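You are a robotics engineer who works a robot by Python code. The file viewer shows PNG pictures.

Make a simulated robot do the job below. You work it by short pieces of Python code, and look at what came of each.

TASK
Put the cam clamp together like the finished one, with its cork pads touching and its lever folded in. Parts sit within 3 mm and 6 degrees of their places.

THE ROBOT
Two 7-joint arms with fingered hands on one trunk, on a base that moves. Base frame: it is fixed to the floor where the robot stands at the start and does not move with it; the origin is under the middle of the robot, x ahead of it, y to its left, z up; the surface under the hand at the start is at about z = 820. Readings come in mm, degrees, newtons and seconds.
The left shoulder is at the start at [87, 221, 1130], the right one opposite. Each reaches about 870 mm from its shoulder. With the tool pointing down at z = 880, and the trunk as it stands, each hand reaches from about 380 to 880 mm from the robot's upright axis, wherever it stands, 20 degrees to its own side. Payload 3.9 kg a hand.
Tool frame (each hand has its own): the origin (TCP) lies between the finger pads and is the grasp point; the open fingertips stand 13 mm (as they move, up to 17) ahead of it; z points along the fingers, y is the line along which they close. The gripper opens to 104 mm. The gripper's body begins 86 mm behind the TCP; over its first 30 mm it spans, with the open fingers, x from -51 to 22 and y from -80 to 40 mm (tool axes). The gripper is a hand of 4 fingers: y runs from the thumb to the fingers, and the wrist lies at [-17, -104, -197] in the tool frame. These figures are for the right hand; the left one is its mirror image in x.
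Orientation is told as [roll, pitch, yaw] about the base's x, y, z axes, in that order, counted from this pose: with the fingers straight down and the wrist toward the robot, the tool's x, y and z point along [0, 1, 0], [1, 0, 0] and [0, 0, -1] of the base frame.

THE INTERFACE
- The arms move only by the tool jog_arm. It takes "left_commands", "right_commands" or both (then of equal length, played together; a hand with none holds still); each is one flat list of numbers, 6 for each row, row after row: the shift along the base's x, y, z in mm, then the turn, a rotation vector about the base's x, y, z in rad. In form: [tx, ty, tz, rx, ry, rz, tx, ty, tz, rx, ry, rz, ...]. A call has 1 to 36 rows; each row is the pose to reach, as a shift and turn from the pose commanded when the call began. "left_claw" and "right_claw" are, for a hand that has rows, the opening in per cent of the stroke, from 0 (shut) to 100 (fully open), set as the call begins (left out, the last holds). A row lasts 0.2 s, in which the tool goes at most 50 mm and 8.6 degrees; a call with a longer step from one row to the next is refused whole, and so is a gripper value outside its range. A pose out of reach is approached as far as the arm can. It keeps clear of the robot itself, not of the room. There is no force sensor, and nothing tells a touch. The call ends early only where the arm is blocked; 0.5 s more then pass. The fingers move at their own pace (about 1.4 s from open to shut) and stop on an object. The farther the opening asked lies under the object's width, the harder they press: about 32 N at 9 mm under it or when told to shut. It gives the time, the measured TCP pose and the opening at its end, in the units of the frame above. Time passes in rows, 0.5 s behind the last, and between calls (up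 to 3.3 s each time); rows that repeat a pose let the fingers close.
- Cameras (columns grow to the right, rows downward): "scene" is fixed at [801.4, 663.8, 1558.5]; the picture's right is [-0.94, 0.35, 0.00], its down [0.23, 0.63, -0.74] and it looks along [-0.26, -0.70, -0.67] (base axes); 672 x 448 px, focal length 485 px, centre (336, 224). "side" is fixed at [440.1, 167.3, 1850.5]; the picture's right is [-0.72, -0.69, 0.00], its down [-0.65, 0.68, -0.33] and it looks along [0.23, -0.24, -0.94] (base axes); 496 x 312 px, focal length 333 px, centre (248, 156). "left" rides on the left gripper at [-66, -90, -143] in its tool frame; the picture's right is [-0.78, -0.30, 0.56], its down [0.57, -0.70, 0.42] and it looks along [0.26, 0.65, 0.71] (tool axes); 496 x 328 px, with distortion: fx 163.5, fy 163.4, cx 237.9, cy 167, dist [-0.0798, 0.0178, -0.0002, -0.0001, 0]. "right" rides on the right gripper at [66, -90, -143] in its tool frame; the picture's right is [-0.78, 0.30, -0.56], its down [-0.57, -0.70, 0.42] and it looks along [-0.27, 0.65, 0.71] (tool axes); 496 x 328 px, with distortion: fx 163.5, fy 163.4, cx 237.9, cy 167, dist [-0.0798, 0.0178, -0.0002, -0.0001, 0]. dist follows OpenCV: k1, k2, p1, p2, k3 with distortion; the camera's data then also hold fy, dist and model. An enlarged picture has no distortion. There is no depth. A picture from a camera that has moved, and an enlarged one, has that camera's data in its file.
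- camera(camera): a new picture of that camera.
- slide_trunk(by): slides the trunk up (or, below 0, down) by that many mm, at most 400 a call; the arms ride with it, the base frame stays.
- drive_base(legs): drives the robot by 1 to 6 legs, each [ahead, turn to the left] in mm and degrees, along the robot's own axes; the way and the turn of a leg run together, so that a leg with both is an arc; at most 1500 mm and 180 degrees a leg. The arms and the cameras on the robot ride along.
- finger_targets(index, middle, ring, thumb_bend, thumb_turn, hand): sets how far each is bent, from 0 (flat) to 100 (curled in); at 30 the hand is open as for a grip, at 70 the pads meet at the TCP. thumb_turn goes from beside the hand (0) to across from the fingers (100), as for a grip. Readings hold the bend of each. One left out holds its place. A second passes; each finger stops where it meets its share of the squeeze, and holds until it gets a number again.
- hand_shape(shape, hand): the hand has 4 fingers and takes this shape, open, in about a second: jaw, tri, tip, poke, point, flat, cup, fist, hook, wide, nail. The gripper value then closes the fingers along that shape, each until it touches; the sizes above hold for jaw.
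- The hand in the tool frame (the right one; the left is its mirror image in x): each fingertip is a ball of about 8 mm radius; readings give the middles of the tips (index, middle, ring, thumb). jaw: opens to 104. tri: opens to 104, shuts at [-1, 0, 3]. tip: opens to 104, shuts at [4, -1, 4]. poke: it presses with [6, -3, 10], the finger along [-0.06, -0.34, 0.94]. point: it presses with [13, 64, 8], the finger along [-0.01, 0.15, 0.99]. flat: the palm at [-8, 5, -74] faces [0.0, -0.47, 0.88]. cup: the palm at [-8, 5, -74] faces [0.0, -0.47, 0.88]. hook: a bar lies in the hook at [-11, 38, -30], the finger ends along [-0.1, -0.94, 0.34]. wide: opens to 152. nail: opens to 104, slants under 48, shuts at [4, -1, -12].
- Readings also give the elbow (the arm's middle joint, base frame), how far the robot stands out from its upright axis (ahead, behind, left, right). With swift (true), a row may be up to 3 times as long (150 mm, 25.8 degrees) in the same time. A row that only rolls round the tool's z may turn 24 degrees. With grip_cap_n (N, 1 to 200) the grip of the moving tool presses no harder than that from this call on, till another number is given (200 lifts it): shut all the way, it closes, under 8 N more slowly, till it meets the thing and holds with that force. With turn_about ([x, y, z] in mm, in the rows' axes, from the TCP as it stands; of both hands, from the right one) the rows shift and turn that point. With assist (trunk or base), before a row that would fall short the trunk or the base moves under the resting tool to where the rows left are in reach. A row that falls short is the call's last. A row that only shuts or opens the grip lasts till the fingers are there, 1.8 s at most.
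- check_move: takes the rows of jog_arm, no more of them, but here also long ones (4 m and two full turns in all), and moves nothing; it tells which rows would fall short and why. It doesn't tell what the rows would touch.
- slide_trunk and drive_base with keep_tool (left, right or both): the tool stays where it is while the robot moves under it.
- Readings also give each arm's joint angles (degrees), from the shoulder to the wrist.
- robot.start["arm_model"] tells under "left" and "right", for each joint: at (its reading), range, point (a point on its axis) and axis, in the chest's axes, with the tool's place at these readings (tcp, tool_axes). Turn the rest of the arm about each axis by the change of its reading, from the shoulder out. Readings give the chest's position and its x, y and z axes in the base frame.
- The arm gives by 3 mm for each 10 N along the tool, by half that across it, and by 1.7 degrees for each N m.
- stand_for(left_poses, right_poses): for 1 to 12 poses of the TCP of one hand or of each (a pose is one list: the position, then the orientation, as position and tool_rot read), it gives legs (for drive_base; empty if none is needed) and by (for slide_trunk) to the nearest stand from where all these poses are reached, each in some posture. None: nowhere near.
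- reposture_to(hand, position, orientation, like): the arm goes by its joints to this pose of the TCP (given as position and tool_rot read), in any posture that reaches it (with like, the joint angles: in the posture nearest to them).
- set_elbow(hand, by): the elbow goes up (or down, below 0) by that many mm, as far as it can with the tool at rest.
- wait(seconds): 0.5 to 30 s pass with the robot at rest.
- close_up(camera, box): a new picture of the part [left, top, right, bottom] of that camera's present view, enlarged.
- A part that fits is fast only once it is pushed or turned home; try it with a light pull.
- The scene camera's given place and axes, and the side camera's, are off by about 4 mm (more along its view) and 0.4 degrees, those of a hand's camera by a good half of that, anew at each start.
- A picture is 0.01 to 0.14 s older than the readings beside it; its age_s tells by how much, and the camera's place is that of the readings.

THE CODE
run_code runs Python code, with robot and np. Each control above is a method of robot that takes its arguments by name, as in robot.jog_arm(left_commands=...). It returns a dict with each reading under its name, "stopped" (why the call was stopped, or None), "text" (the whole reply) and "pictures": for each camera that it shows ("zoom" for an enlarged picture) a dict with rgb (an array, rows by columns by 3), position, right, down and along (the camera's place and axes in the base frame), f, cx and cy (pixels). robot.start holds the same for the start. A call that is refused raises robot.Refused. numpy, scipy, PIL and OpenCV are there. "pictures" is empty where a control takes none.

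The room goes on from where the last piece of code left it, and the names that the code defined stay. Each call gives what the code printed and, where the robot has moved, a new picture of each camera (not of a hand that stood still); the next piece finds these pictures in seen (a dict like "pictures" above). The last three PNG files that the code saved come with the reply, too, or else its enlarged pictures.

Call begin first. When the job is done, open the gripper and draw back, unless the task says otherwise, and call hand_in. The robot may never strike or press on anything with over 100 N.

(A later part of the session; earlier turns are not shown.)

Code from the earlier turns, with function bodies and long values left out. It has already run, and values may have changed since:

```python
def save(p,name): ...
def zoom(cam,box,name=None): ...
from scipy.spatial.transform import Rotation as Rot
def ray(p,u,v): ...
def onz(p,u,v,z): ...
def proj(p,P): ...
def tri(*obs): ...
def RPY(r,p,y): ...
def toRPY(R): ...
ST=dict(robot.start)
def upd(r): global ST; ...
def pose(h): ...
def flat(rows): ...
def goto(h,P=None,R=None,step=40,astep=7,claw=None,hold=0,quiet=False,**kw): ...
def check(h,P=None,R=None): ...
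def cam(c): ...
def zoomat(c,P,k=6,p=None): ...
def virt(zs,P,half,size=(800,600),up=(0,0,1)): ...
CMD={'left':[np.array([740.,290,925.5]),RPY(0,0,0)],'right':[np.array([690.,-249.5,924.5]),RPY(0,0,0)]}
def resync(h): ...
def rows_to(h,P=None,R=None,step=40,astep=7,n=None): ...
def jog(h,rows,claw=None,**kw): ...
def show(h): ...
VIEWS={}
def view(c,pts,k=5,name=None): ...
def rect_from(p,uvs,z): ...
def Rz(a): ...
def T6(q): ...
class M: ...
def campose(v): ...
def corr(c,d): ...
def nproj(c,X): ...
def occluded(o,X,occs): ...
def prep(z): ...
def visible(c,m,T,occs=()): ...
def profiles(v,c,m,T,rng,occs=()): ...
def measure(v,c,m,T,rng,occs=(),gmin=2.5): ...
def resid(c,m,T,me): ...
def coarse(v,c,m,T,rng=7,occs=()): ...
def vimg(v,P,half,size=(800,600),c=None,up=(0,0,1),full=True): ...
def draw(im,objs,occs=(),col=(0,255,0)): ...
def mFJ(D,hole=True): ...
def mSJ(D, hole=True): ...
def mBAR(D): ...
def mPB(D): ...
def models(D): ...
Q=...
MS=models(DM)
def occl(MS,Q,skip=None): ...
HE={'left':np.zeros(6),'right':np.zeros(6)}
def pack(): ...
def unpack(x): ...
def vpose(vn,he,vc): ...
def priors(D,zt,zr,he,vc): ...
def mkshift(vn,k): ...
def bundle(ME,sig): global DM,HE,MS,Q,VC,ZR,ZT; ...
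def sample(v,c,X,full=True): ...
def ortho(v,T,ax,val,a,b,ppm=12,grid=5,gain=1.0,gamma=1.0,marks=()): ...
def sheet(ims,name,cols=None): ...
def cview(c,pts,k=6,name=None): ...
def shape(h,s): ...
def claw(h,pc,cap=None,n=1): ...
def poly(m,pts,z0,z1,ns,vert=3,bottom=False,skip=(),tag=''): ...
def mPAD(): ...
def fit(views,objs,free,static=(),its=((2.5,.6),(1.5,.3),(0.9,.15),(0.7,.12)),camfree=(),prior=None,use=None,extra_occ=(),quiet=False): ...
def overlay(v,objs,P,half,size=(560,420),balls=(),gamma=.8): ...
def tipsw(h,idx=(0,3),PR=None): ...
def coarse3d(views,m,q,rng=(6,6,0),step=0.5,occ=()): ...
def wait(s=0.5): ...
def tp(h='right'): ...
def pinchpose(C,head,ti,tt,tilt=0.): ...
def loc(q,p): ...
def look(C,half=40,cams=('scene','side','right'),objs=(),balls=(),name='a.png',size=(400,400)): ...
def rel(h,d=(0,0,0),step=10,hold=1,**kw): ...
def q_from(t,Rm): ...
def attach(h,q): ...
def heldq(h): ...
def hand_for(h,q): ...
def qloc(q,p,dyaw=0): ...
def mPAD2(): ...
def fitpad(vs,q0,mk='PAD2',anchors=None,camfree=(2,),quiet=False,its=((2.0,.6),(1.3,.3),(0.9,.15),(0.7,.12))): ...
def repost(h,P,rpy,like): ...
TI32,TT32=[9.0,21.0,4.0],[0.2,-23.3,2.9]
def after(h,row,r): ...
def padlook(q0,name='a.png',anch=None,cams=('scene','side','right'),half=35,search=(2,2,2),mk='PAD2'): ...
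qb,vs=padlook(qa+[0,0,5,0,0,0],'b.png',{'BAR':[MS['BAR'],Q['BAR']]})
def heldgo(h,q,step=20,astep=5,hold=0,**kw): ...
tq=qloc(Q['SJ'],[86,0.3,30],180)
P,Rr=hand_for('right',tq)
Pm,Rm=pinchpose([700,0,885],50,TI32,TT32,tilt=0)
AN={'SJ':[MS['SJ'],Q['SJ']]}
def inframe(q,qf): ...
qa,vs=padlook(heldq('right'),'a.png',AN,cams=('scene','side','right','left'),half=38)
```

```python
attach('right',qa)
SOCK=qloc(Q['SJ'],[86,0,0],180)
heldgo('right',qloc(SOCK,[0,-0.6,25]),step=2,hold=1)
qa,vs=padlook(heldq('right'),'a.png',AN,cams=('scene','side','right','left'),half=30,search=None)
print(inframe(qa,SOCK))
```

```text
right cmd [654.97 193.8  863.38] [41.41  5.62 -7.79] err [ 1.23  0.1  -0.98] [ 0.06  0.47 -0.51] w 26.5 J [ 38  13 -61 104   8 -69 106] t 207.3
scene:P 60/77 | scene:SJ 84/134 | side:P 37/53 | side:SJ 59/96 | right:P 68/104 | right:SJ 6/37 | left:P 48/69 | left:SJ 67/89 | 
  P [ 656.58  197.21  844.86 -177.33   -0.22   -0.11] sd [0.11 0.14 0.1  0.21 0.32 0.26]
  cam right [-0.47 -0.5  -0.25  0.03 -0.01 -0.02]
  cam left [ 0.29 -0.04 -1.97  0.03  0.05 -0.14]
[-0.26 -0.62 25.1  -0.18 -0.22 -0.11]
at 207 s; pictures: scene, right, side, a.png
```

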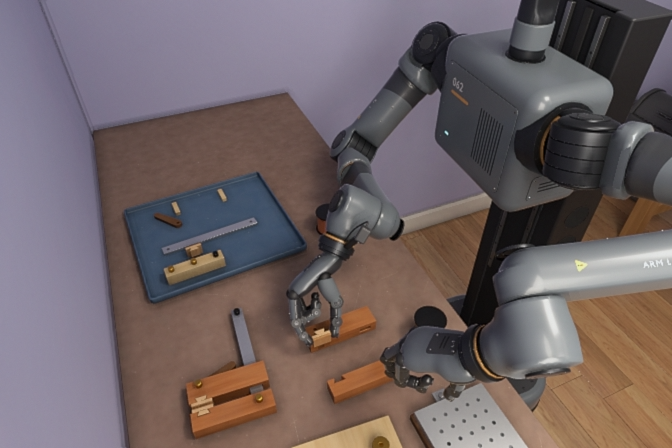

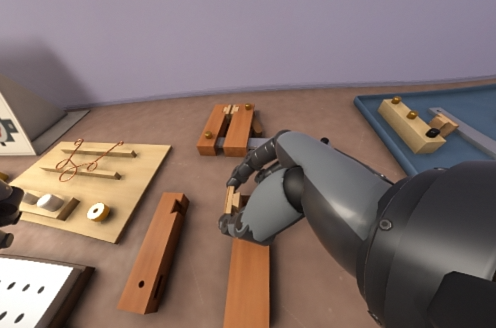

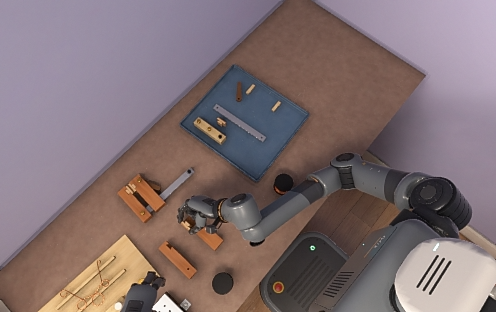

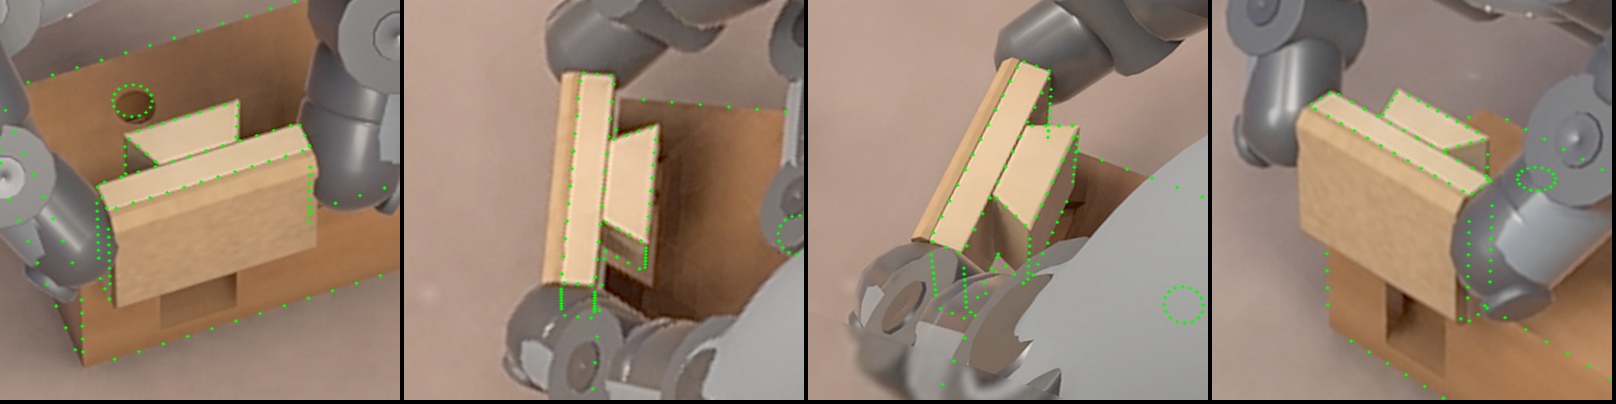

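```python
attach('right',qa)
heldgo('right',qloc(SOCK,[0,-0.5,21]),step=1.5,hold=0)
heldgo('right',qloc(SOCK,[0,-0.3,14.2]),step=1.5,hold=1);tp()
qa,vs=padlook(heldq('right'),'a.png',AN,cams=('scene','side','right','left'),half=30,search=(1,1,4))
print(inframe(qa,SOCK))
```

```text
right cmd [654.69 193.73 859.29] [41.21  5.47 -7.63] err [1.71 1.27 0.01] [ 0.26  0.5  -0.29] w 26.5 J [ 38  13 -62 104   7 -68 106] t 208.1
right cmd [654.7  193.53 852.49] [41.21  5.47 -7.63] err [ 1.5   0.97 -0.19] [ 0.26  0.5  -0.29] w 26.5 J [ 37  13 -62 104   7 -67 106] t 209.4
209.4 26.5 [ 8.5 19.3  4.7] [ -1.  -23.3   2.9] 28.1 [60.0, 98.0, 100.0, 59.0, 100.0]
scene:P 58/77 | scene:SJ 84/134 | side:P 36/50 | side:SJ 56/97 | right:P 58/84 | right:SJ 6/41 | left:P 47/69 | left:SJ 66/91 | 
  P [ 656.12  196.92  834.52 -177.16    0.22   -0.12] sd [0.11 0.21 0.09 0.2  0.48 0.27]
  cam right [ 0.11  0.7  -0.12 -0.02  0.01 -0.  ]
  cam left [-0.08  0.13 -2.35  0.03  0.09 -0.14]
[ 0.22 -0.35 14.76 -0.    0.22 -0.12]
at 209 s; pictures: scene, right, side, a.png
```

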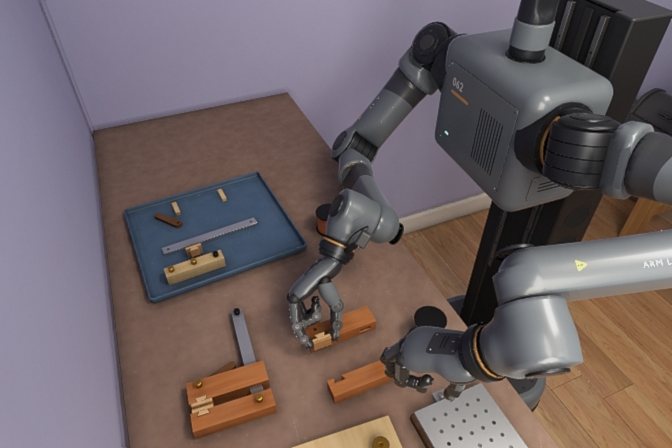

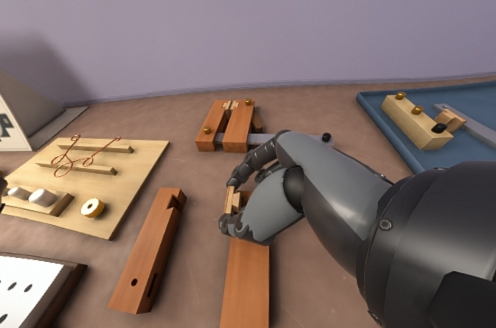

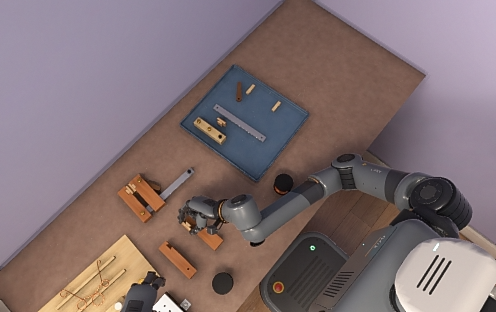

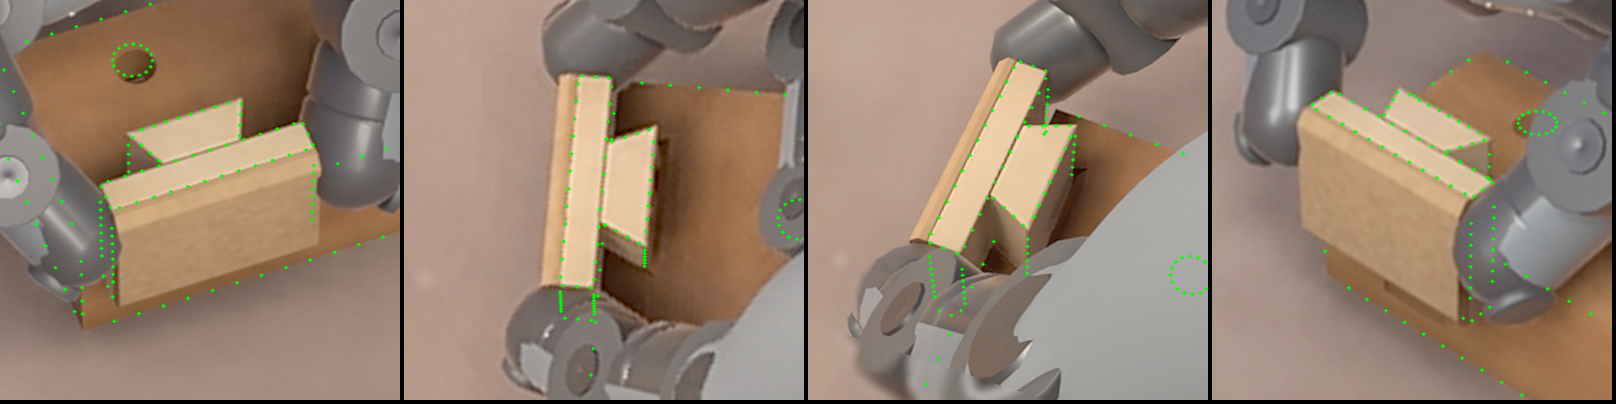

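```python
rel('right',[0,0,-1.0])
jog('right',[[0]*6],claw=40);wait(1.0);tp()
rel('right',[0,0,22],step=8)
qa,vs=padlook(qloc(SOCK,[0,-0.2,6]),'a.png',AN,cams=('scene','side','right','left'),half=30,search=(1,1,8))
print(inframe(qa,SOCK))
```

```text
right cmd [654.7  193.53 851.49] [41.21  5.47 -7.63] err [ 1.   -0.23 -0.29] [ 0.26  0.5  -0.29] w 27.5 J [ 37  14 -62 104   7 -67 106] t 210.3
212.6 40.4 [ 9.4 27.2  5. ] [ -0.6 -29.5   2.5] 42.0 [54.0, 93.0, 95.0, 54.0, 100.0]
right cmd [654.7  193.53 873.49] [41.21  5.47 -7.63] err [0.4  0.97 0.31] [ 0.26  0.5  -0.29] w 40.4 J [ 39  13 -61 106   9 -70 106] t 213.6
scene:P 61/73 | scene:SJ 62/131 | side:P 39/50 | side:SJ 30/100 | right:P 25/57 | right:SJ 4/47 | left:P 60/66 | left:SJ 66/97 | 
  P [655.91 197.46 819.73 182.43  -1.75  -0.19] sd [0.1  0.17 0.09 0.23 0.41 0.27]
  cam right [ 0.2  -0.22 -0.07  0.02  0.02 -0.01]
  cam left [ 0.03  0.18 -2.48  0.03  0.05 -0.16]
[ 0.4  -0.9  -0.03 -0.42 -1.75 -0.19]
at 214 s; pictures: scene, right, side, a.png
```

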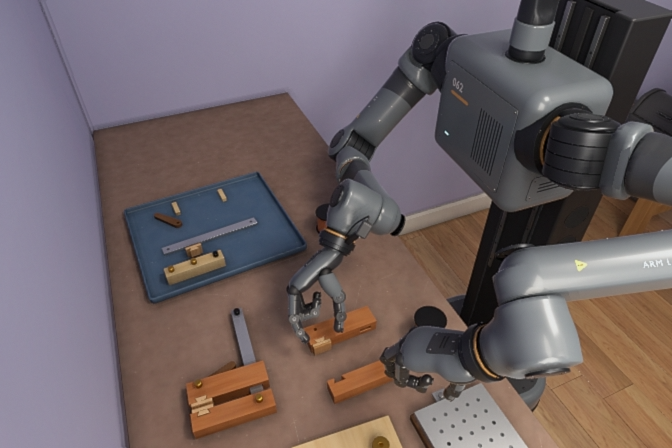

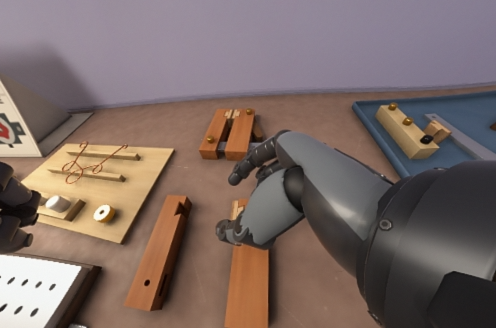

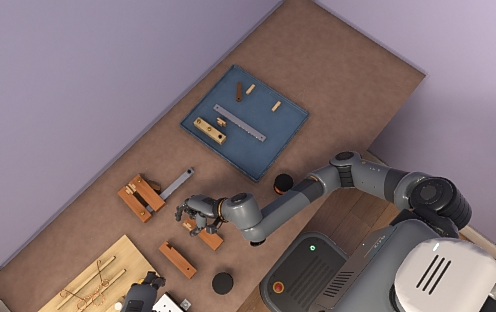

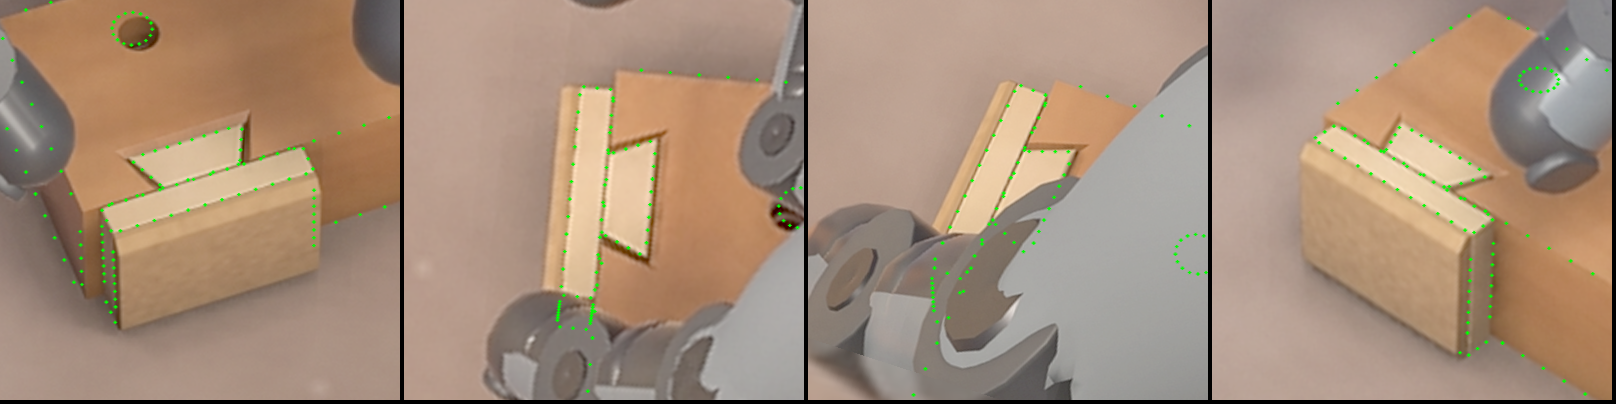

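```python
rel('right',[0,0,40],step=20,hold=0)
goto('left',[600,520,1000],RPY(0,0,-50))
Q['PA']=np.r_[Q['PA'][:4],0,0]
GA=loc(Q['PA'],[0,-3.1,18.2])
P,Rr=pinchpose(GA,Q['PA'][3],TI32,TT32,tilt=-12);print(P,toRPY(Rr))
jog('right',[[0]*6],claw=38);wait(0.5)
goto('right',P+[0,0,70],Rr)
goto('right',P+[0,0,18],Rr,step=15,hold=1)
vs=look(GA+[0,0,5],balls=tipsw('right'),objs=[[MS['PAD'],Q['PA']]],half=45)
```

```text
right cmd [654.7  193.53 913.49] [41.21  5.47 -7.63] err [ 0.8  -0.33  0.41] [ 0.26  0.5  -0.29] w 40.4 J [ 42  12 -58 108  12 -76 104] t 214.4
left cmd [ 600.  520. 1000.] [  0.   0. -50.] err [1.2 0.2 1.7] [-0.08 -0.06 -0.1 ] w 54.2 J [ 100  118 -102   95  137  -70  -62] t 215.9
[ 827.65 -119.38  846.2 ] [-11.52  -3.66  -3.86]
right cmd [ 827.65 -119.38  916.2 ] [-11.52  -3.66  -3.86] err [ 0.05  0.88 -1.3 ] [ 0.03  0.16 -0.64] w 39.3 J [ 59  39 -56  94  29 -87  60] t 219.4
right cmd [ 827.65 -119.38  864.2 ] [-11.52  -3.66  -3.86] err [ 1.05 -0.32  0.  ] [ 0.13  0.15 -0.63] w 39.3 J [ 55  38 -58  92  25 -82  62] t 220.7
at 221 s; pictures: scene, right, left, side, a.png
```

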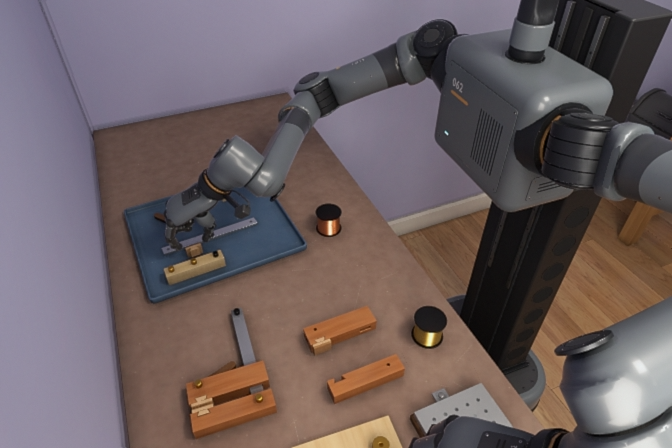

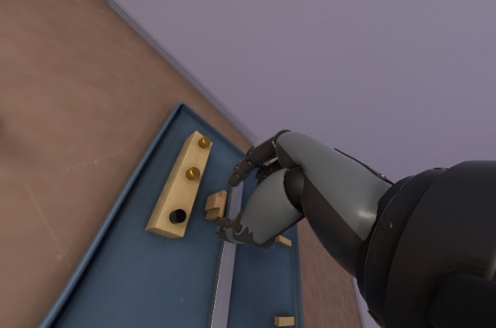

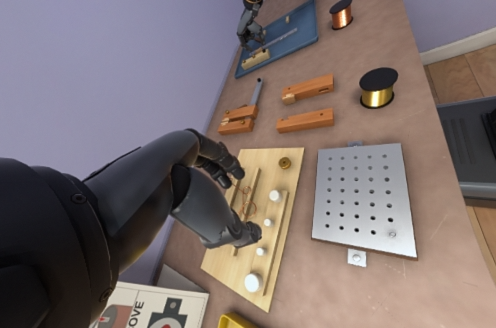

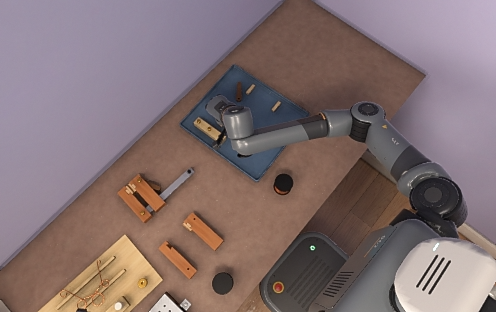

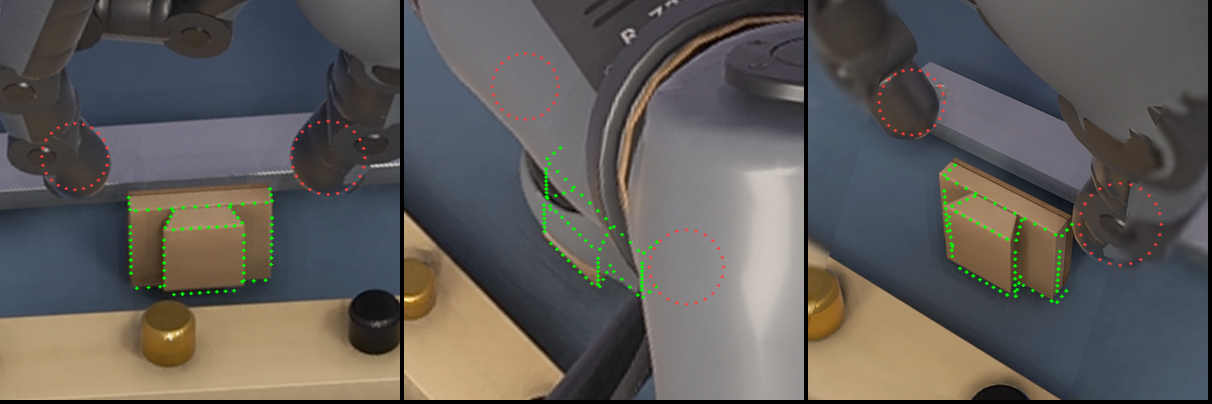

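```python
MOUNT={}
for h,pos in (('left',[-66.3,-89.9,-143.3]),('right',[66.3,-89.9,-143.3])):
    Rs=[];Ps=[]
    for v in list(VIEWS.values())+vs:
        if v['cam']==h:
            Rm=RPY(*v['st'][h+'_tool_rot']);c=campose(dict(full=v['full']));Rs.append(Rm.T@c[1]);Ps.append(Rm.T@(c[0]-v['st'][h+'_position']))
    print(h,np.mean(Ps,0),len(Ps));MOUNT[h]=corr((np.array(pos),Rot.from_matrix(Rs).mean().as_matrix()),HE[h])
HE['right']=HE['right']+[0.4,0.5,-0.7,0,0,0];HE['left']=HE['left']+[0.1,0,-1.2,0,0.03,-0.08]
for h,d in(('right',[0.4,0.5,-0.7,0,0,0]),('left',[0.1,0,-1.2,0,0.03,-0.08])): MOUNT[h]=corr(MOUNT[h],np.array(d))
def toolfit(v):
    h=v['cam'];c=campose(v);Rr=c[1]@MOUNT[h][1].T;P=c[0]-Rr@MOUNT[h][0]
    print(h,'tool by camera - cmd',P-CMD[h][0],np.degrees(Rot.from_matrix(Rr@CMD[h][1].T).as_rotvec()));return P,Rr
goto('right',P+[0,-0.3,0],Rr,step=5,hold=1)
vs=[cview('scene',[GA]),cview('right',[GA+[15,0,0],GA+[-15,0,0],[790,-70,845],[840,-65,845]])]
fit(vs[1:],{'P':[MS['PAD2'],Q['PA']],'PB':[MS['PB'],Q['PB']]},{},camfree=[0]);PRt=toolfit(vs[1])
sheet([overlay(v,[[MS['PAD2'],Q['PA']]],GA,40,(550,400),tipsw('right',PR=PRt),gamma=.6) for v in vs],'a.png')
```

```text
left [ -66.85  -89.41 -145.04] 2
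right [  67.19  -90.26 -143.95] 4
right cmd [ 827.65 -119.68  846.2 ] [-11.52  -3.66  -3.86] err [ 1.35  0.28 -0.9 ] [ 0.13  0.15 -0.63] w 39.3 J [ 54  38 -60  90  24 -80  63] t 221.9
right:P 69/104 | right:PB 93/94 | 
  cam right [ 0.14 -0.71 -0.47  0.02  0.01 -0.03]
right tool by camera - cmd [ 0.38  0.13 -0.37] [ 0.06  0.08 -0.55]
at 222 s; pictures: scene, right, side, a.png
```

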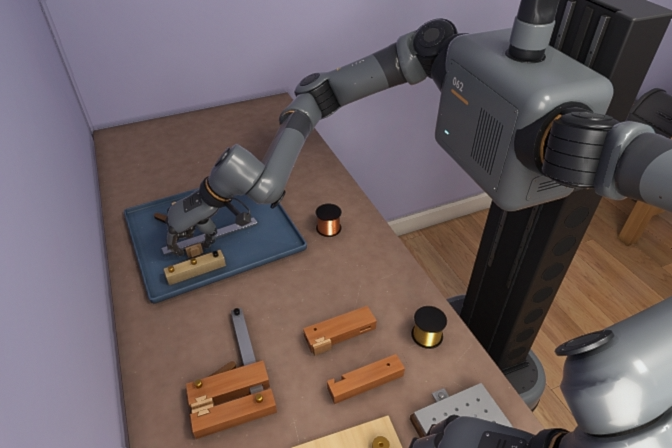

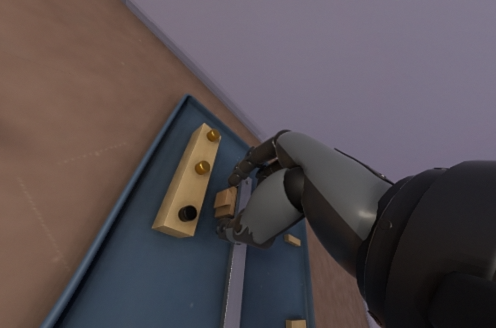

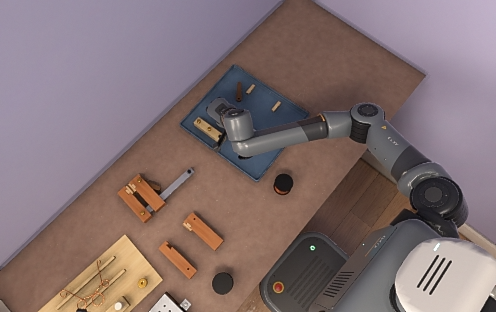

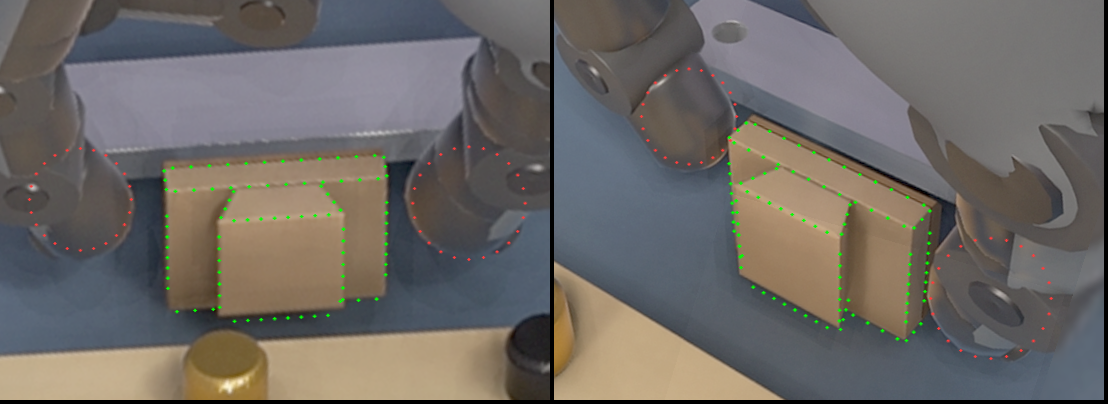

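```python
claw('right',0,cap=4);wait(1.0);tp()
rel('right',[0,0,5],step=2.5);wait(1.0);tp()
qb,vs=padlook(Q['PA']+[0,0,5,0,0,0],'a.png',{'PB':[MS['PB'],Q['PB']]},cams=('scene','right'),search=(1.5,0,2))
```

```text
right tip claw 0 w 30.1 bend [61.0, 95.0, 97.0, 57.0, 100.0] tips [[9.3, 18.4, 3.4], [-10.8, -3.3, -49.3], [-30.0, -6.8, -56.9], [0.0, -24.0, 2.0]]
224.0 29.7 [ 8.2 20.   4.1] [  0. -24.   2.] 29.2 [61.0, 98.0, 99.0, 57.0, 100.0]
right cmd [ 827.65 -119.68  851.2 ] [-11.52  -3.66  -3.86] err [ 1.75  0.38 -0.4 ] [ 0.13  0.15 -0.43] w 29.7 J [ 55  38 -60  91  24 -80  63] t 224.7
225.7 29.7 [ 8.2 20.   4.1] [  0. -24.   2.] 29.2 [61.0, 98.0, 99.0, 57.0, 100.0]
scene:P 74/91 | scene:PB 96/102 | right:P 70/104 | right:PB 13/13 | 
  P [ 826.66 -113.19  828.46    7.82   -1.89   -0.  ] sd [0.09 0.37 0.35 0.27 0.31 0.26]
  cam right [ 0.44  1.24  1.25 -0.05  0.01 -0.  ]
at 226 s; pictures: scene, right, side, a.png
```

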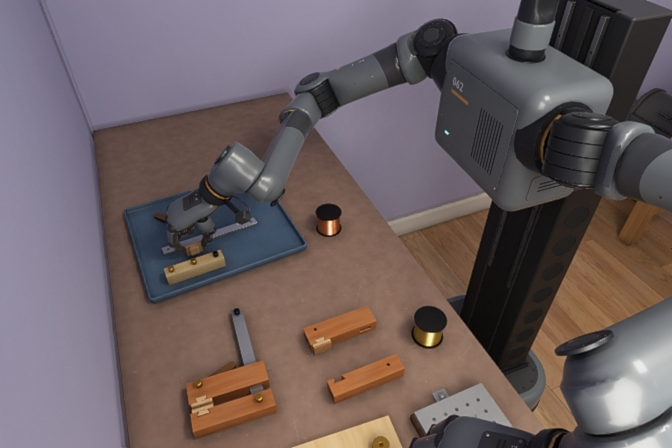

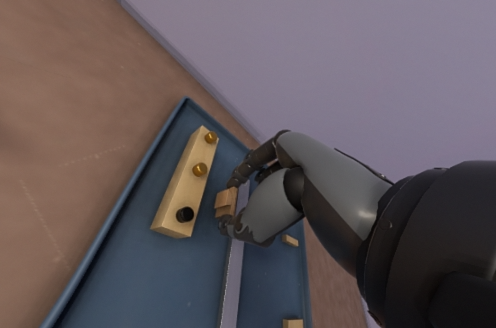

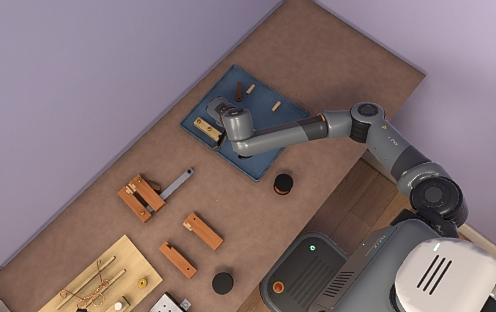

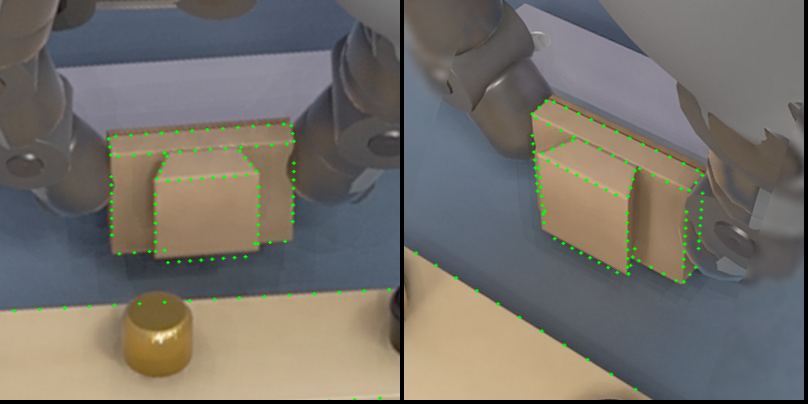

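```python
def mPAD2():
    m=M();m.box([-16,-5,0],[16,0,24],12,3,8,tag='pl')
    poly(m,[(-6,0),(6,0),(9,7),(-9,7)],5.2,24,[0,4,8,4],7,True,skip=(0,1),tag='te')
    m.boxes+=[(np.array([-15.5,-7.5,0.5]),np.array([15.5,-4,23.5])),(np.array([-6,0,4.]),np.array([6,7,24.])),(np.array([-7.5,3.5,4.]),np.array([7.5,7,24.]))]
    return m.done()
MS['PAD2']=mPAD2()
attach('right',qb)
rel('right',[0,0,48],step=10,hold=0)
SOCKF=qloc(Q['FJ'],[86,-13,0])
P,Rr=hand_for('right',qloc(SOCKF,[0,-0.6,31]));print(P,toRPY(Rr))
r=robot.check_move(right_commands=flat(rows_to('right',P+[0,0,20],Rr)));print(r['text'])
assert 'every row' in r['text']
goto('right',P+[0,0,20],Rr,step=22)
goto('right',P,Rr,step=8,hold=1);tp()
AN={'FJ':[MS['FJ'],Q['FJ']]}
qa,vs=padlook(heldq('right'),'a.png',AN,cams=('scene','side','right','left'),half=38,search=(2,2,2))
print(inframe(qa,SOCKF))
```

```text
right cmd [ 827.65 -119.68  899.2 ] [-11.52  -3.66  -3.86] err [ 0.55 -0.52 -1.1 ] [ 0.13  0.15 -0.53] w 29.7 J [ 57  39 -56  94  28 -85  60] t 227.1
[653.65 262.25 873.23] [-9.67 -3.27 -9.25]
right hand would fall short: row 11 (row 11: the arm would meet the robot's body; short by 9.0 mm and 0.0 degrees; no clear posture reaches the last pose from here; it does with the tool turned by [12.0, 9.0, -1.0] degrees about the base axes; with assist the robot looks for a place from which the rows are in reach)
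right fingertips at the last pose, as now bent (base frame): [[676.0, 267.0, 889.0], [647.0, 262.0, 947.0], [642.0, 245.0, 957.0], [631.0, 266.0, 890.0]]
Traceback (most recent call last):
  File "code58", line 13, in <module>
    assert 'every row' in r['text']
           ^^^^^^^^^^^^^^^^^^^^^^^^
AssertionError
at 227 s; pictures: scene, right, side
```

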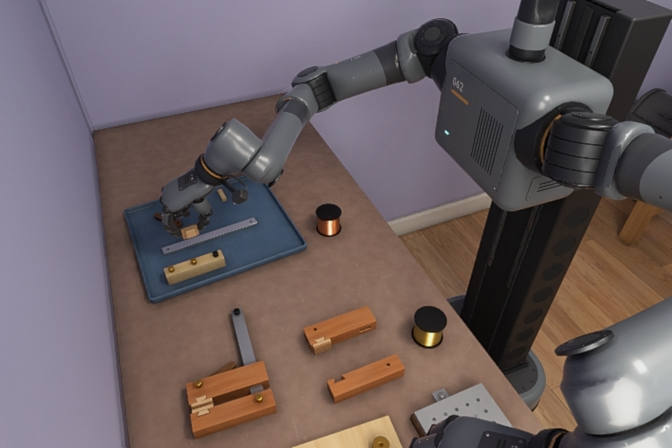

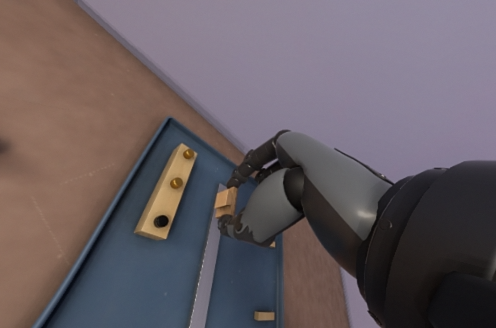

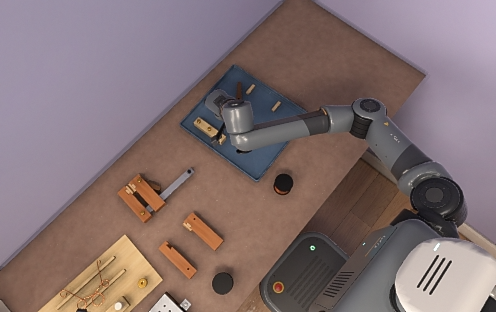

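```python
def drive(legs):
    a=np.array(ST['robot x, y, heading']);ca=np.array(ST['chest axes'])
    r=upd(robot.drive_base(legs=legs));print(r['robot x, y, heading'],r['chest position'],r['chest axes'],r['stopped'])
    for h in CMD:
        Ps=[];Rs=[]
        P,Rr=pose(h);c=campose(dict(full=cam(h)));c=corr(c,HE[h]);R2=c[1]@MOUNT[h][1].T;P2=c[0]-R2@MOUNT[h][0]
        print(h,P,P2,toRPY(Rr),toRPY(R2))
        CMD[h]=[(P+P2)/2,Rot.from_matrix([Rr,R2]).mean().as_matrix()]
drive([[0,13]])
P,Rr=hand_for('right',qloc(SOCKF,[0,-0.6,31]))
r=robot.check_move(right_commands=flat(rows_to('right',P+[0,0,20],Rr)));print(r['text'])
r=robot.check_move(right_commands=flat(rows_to('right',P+[0,0,-20],Rr)));print(r['text'])
```

```text
[148.2, -2.1, 12.8] [148.4, 0.3, 1128.8] [[0.9752, 0.2212, 0.0001], [-0.2212, 0.9752, -0.0006], [-0.0002, 0.0006, 1.0]] None
left [ 473.   607.6 1001.8] [ 474.17  607.79 1003.27] [  0.2   0.  -37.1] [  0.12  -0.15 -37.14]
right [837.7  35.  898. ] [837.37  36.21 898.54] [-11.4  -3.5   8.5] [-11.47  -3.49   8.47]
every row is in reach
right fingertips at the last pose, as now bent (base frame): [[675.0, 267.0, 889.0], [646.0, 261.0, 947.0], [641.0, 244.0, 957.0], [630.0, 265.0, 890.0]]
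every row is in reach
right fingertips at the last pose, as now bent (base frame): [[675.0, 267.0, 849.0], [646.0, 261.0, 907.0], [641.0, 244.0, 917.0], [630.0, 265.0, 850.0]]
at 229 s; pictures: scene, right, left, side
```

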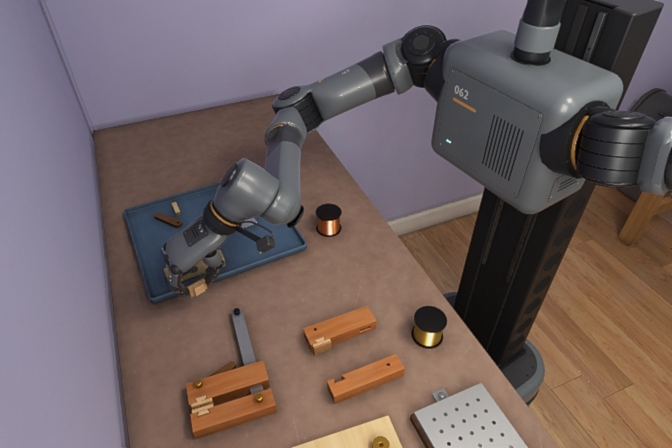

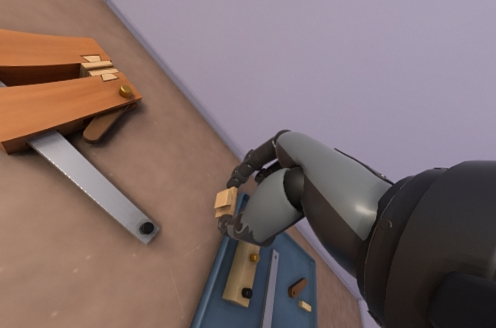

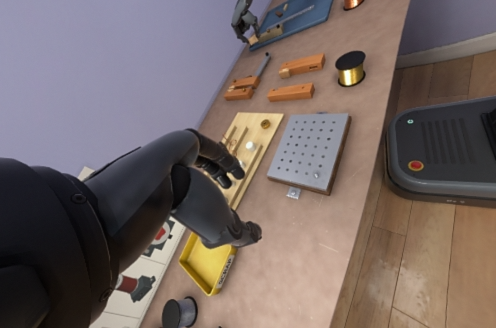

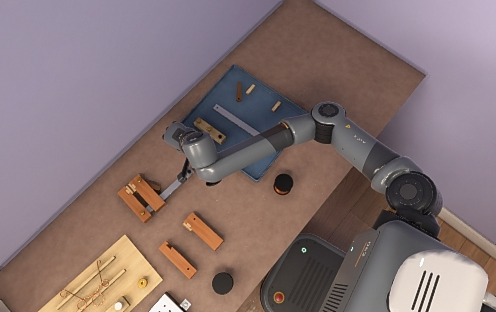

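```python
goto('right',P+[0,0,22],Rr,step=22)
goto('right',P,Rr,step=8,hold=1);tp()
goto('left',[590,520,950],RPY(0,0,-60))
AN={'FJ':[MS['FJ'],Q['FJ']]}
qa,vs=padlook(heldq('right'),'a.png',AN,cams=('scene','side','right','left'),half=38,search=(2.5,2.5,2.5))
print(inframe(qa,SOCKF))
```

```text
right cmd [653.65 262.25 895.23] [-9.67 -3.27 -9.25] err [-0.85 -1.15  0.07] [ 0.06 -0.04  0.35] w 29.7 J [  78    3  -75   78   39 -108  102] t 232.1
right cmd [653.65 262.25 873.23] [-9.67 -3.27 -9.25] err [-0.15  1.45 -1.13] [ 0.16 -0.05  0.36] w 29.7 J [  81    4  -80   77   43 -104  105] t 233.3
233.3 29.7 [ 8.2 20.   4.1] [  0. -24.   2.] 29.2 [61.0, 98.0, 99.0, 57.0, 100.0]
left cmd [590. 520. 950.] [  0.   0. -60.] err [ 1.2  2.7 -0.4] [ 0.19 -0.12 -0.1 ] w 54.2 J [  93   92 -101   84  145  -68  -77] t 234.7
scene:P 74/101 | scene:FJ 116/118 | side:P 9/52 | side:FJ 43/94 | right:P 75/104 | right:FJ 30/36 | left:P 63/101 | left:FJ 104/108 | 
  P [653.21 271.26 851.65   2.76   1.36  -0.06] sd [0.07 0.09 0.1  0.22 0.2  0.21]
  cam right [-0.7  -0.58  2.35 -0.01  0.   -0.08]
  cam left [ 0.02 -0.5   1.47 -0.04 -0.02  0.07]
[ 0.06  1.11 31.94  0.22  1.36 -0.06]
at 235 s; pictures: scene, right, left, side, a.png
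```

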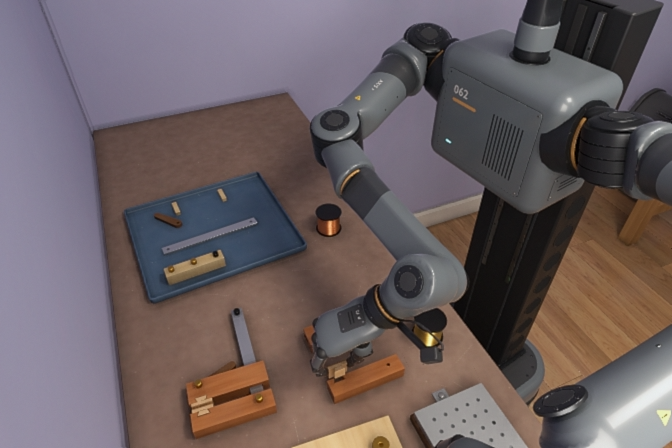

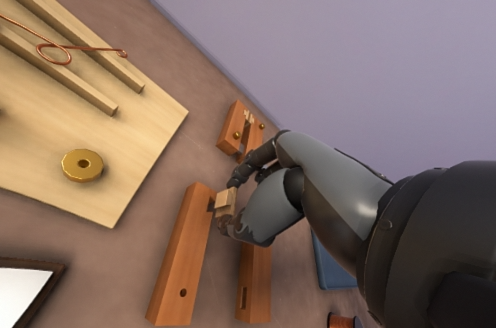

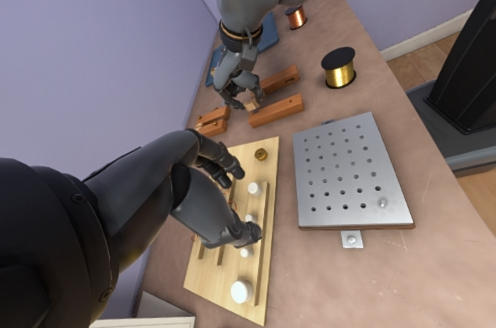

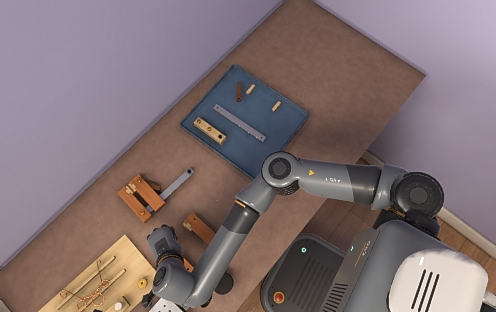

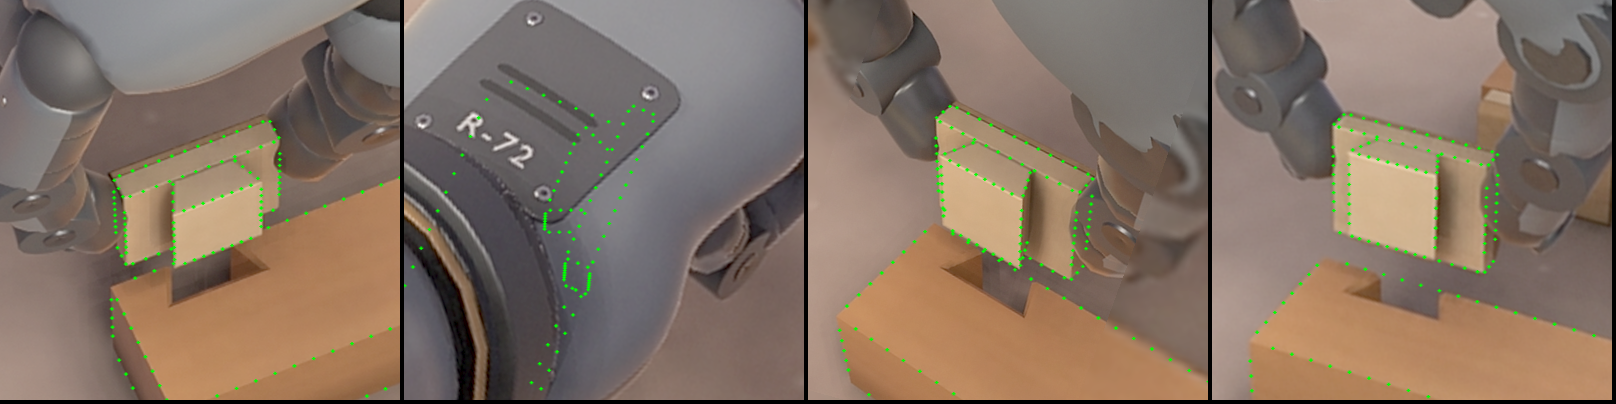

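```python
attach('right',qa)
heldgo('right',qloc(SOCKF,[0,-1.4,27]),step=2)
heldgo('right',qloc(SOCKF,[0,-1.4,22]),step=2,hold=1)
qa,vs=padlook(heldq('right'),'a.png',AN,cams=('scene','right','left'),half=30,search=None)
print(inframe(qa,SOCKF))
```

```text
right cmd [653.67 260.26 868.5 ] [-11.02  -3.49  -9.39] err [-1.67 -1.76 -1.9 ] [ 0.18 -0.24  0.2 ] w 29.7 J [  83    4  -83   77   47 -103  107] t 235.9
right cmd [653.67 260.26 863.5 ] [-11.02  -3.49  -9.39] err [-0.87 -1.26  0.2 ] [ 0.18 -0.24  0.2 ] w 27.5 J [  83    4  -84   76   48 -102  108] t 237.6
scene:P 77/101 | scene:FJ 115/117 | right:P 74/104 | right:FJ 38/38 | left:P 62/96 | left:FJ 106/107 | 
  P [653.24 267.91 841.1    1.51   0.61  -1.98] sd [0.09 0.1  0.11 0.23 0.24 0.25]
  cam right [-0.99  0.56  0.65 -0.06  0.02  0.02]
  cam left [-0.92 -0.32  0.44 -0.12 -0.04  0.02]
[-0.06 -2.24 21.38 -1.04  0.61 -1.98]
at 238 s; pictures: scene, right, side, a.png
```

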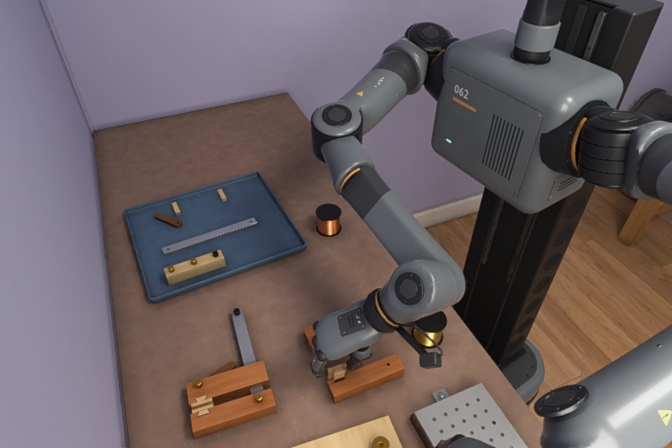

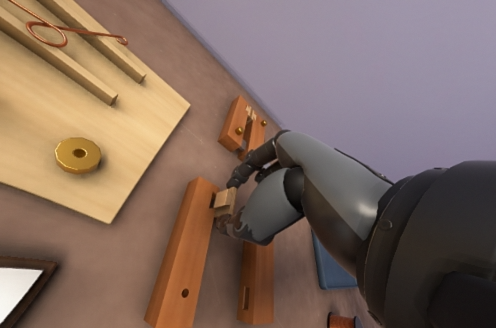

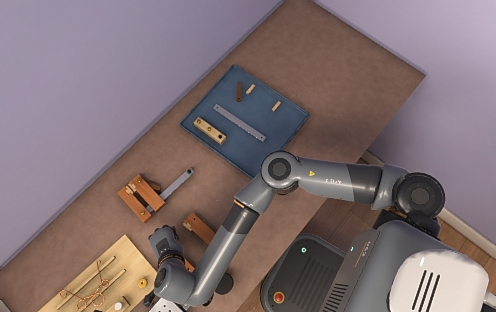

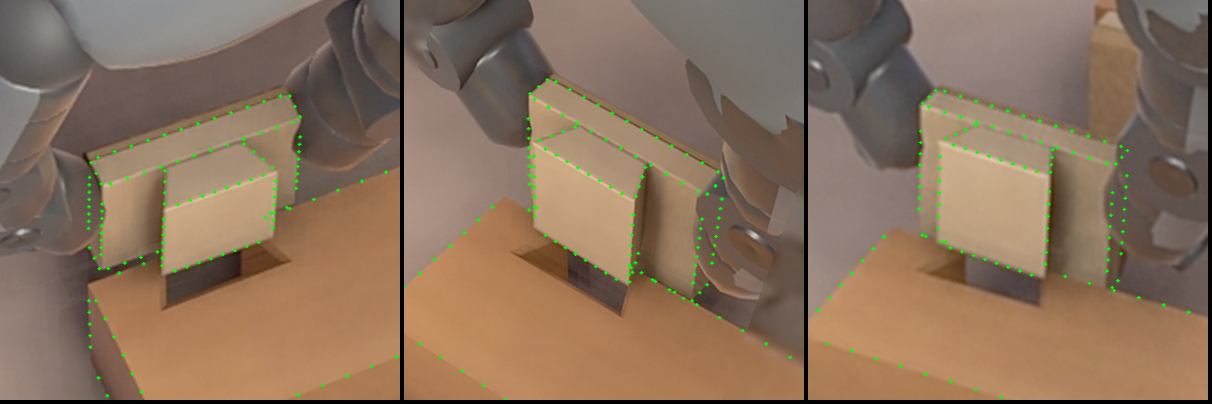

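```python
attach('right',qa)
heldgo('right',qloc(SOCKF,[0,-0.5,21.3]),step=1,hold=1);tp()
qa,vs=padlook(heldq('right'),'a.png',AN,cams=('scene','right','left'),half=30,search=None)
e=inframe(qa,SOCKF);print(e)
if abs(e[0])<0.6 and abs(e[1]+0.5)<0.6 and np.abs(e[3:]).max()<1.2:
    attach('right',qa)
    heldgo('right',qloc(SOCKF,[0,-0.4,20]),step=1.5)
    heldgo('right',qloc(SOCKF,[0,-0.3,13.8]),step=1.5,hold=1);tp()
    qa,vs=padlook(heldq('right'),'b.png',AN,cams=('scene','right','left'),half=30,search=(1,0,3))
    print(inframe(qa,SOCKF))
```

```text
right cmd [654.55 262.29 863.49] [-11.99  -1.67  -8.3 ] err [ 0.25 -1.99  1.51] [-0.11 -0.02 -0.1 ] w 27.4 J [  84    3  -83   74   49 -102  105] t 238.6
238.6 27.4 [ 8.2 20.   4.1] [ -0.3 -23.6   2.6] 28.8 [61.0, 98.0, 100.0, 59.0, 100.0]
scene:P 77/101 | scene:FJ 115/118 | right:P 84/103 | right:FJ 34/36 | left:P 70/98 | left:FJ 106/107 | 
  P [653.49 269.33 842.05   3.83  -0.5    0.34] sd [0.08 0.1  0.12 0.23 0.25 0.24]
  cam right [ 0.38 -1.19  1.27  0.07  0.05 -0.04]
  cam left [-0.82 -0.43  0.61 -0.09 -0.07  0.05]
[ 0.25 -0.84 22.33  1.28 -0.5   0.34]
at 239 s; pictures: scene, side, a.png
```

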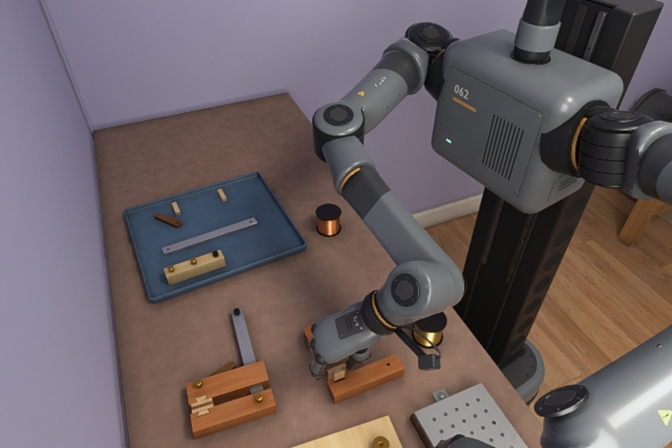

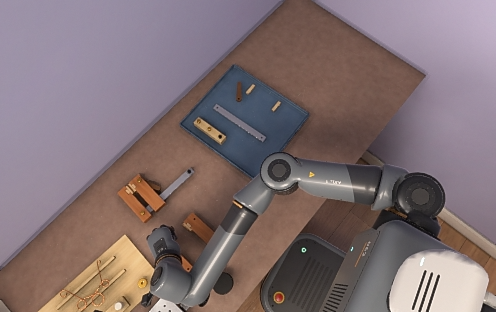

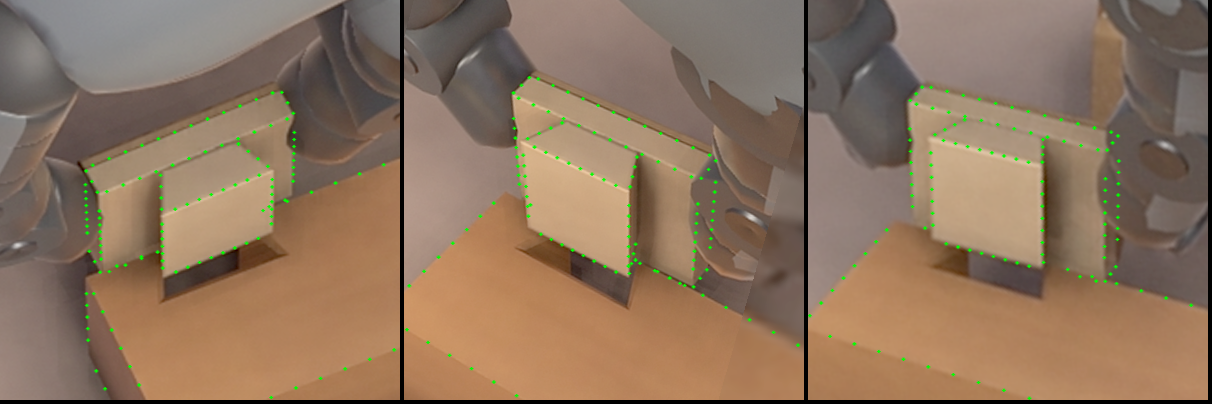

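```python
qm=qa.copy();qm[3]-=0.5;qm[4]+=0.3
attach('right',qm)
heldgo('right',qloc(SOCKF,[0,-0.45,21]),step=1.5)
heldgo('right',qloc(SOCKF,[0,-0.35,13.8]),step=1.5,hold=1);tp()
qa,vs=padlook(heldq('right'),'b.png',AN,cams=('scene','right','left'),half=30,search=(1,0,3))
print(inframe(qa,SOCKF))
```

```text
right cmd [654.07 262.57 862.13] [-11.73  -1.96  -9.09] err [-0.07 -1.07 -0.03] [ 0.16  0.14 -0.  ] w 27.4 J [  83    3  -83   74   49 -102  106] t 239.3
right cmd [654.06 262.67 854.93] [-11.73  -1.96  -9.09] err [ 1.14  0.03 -0.63] [-0.17 -0.01 -0.01] w 27.4 J [  83    2  -84   74   49 -102  106] t 240.6
240.6 27.4 [ 8.2 20.   4.1] [ -0.3 -23.6   2.6] 28.8 [61.0, 98.0, 100.0, 59.0, 100.0]
scene:P 60/77 | scene:FJ 113/119 | right:P 55/76 | right:FJ 37/41 | left:P 54/75 | left:FJ 109/110 | 
  P [652.97 270.44 833.5    3.29   0.83   0.59] sd [0.13 0.2  0.11 0.31 0.46 0.34]
  cam right [ 0.14  0.67  1.65 -0.02  0.05  0.01]
  cam left [-0.82 -0.32  0.7  -0.09 -0.07  0.06]
[-0.22  0.3  13.78  0.74  0.83  0.59]
at 241 s; pictures: scene, right, side, b.png
```

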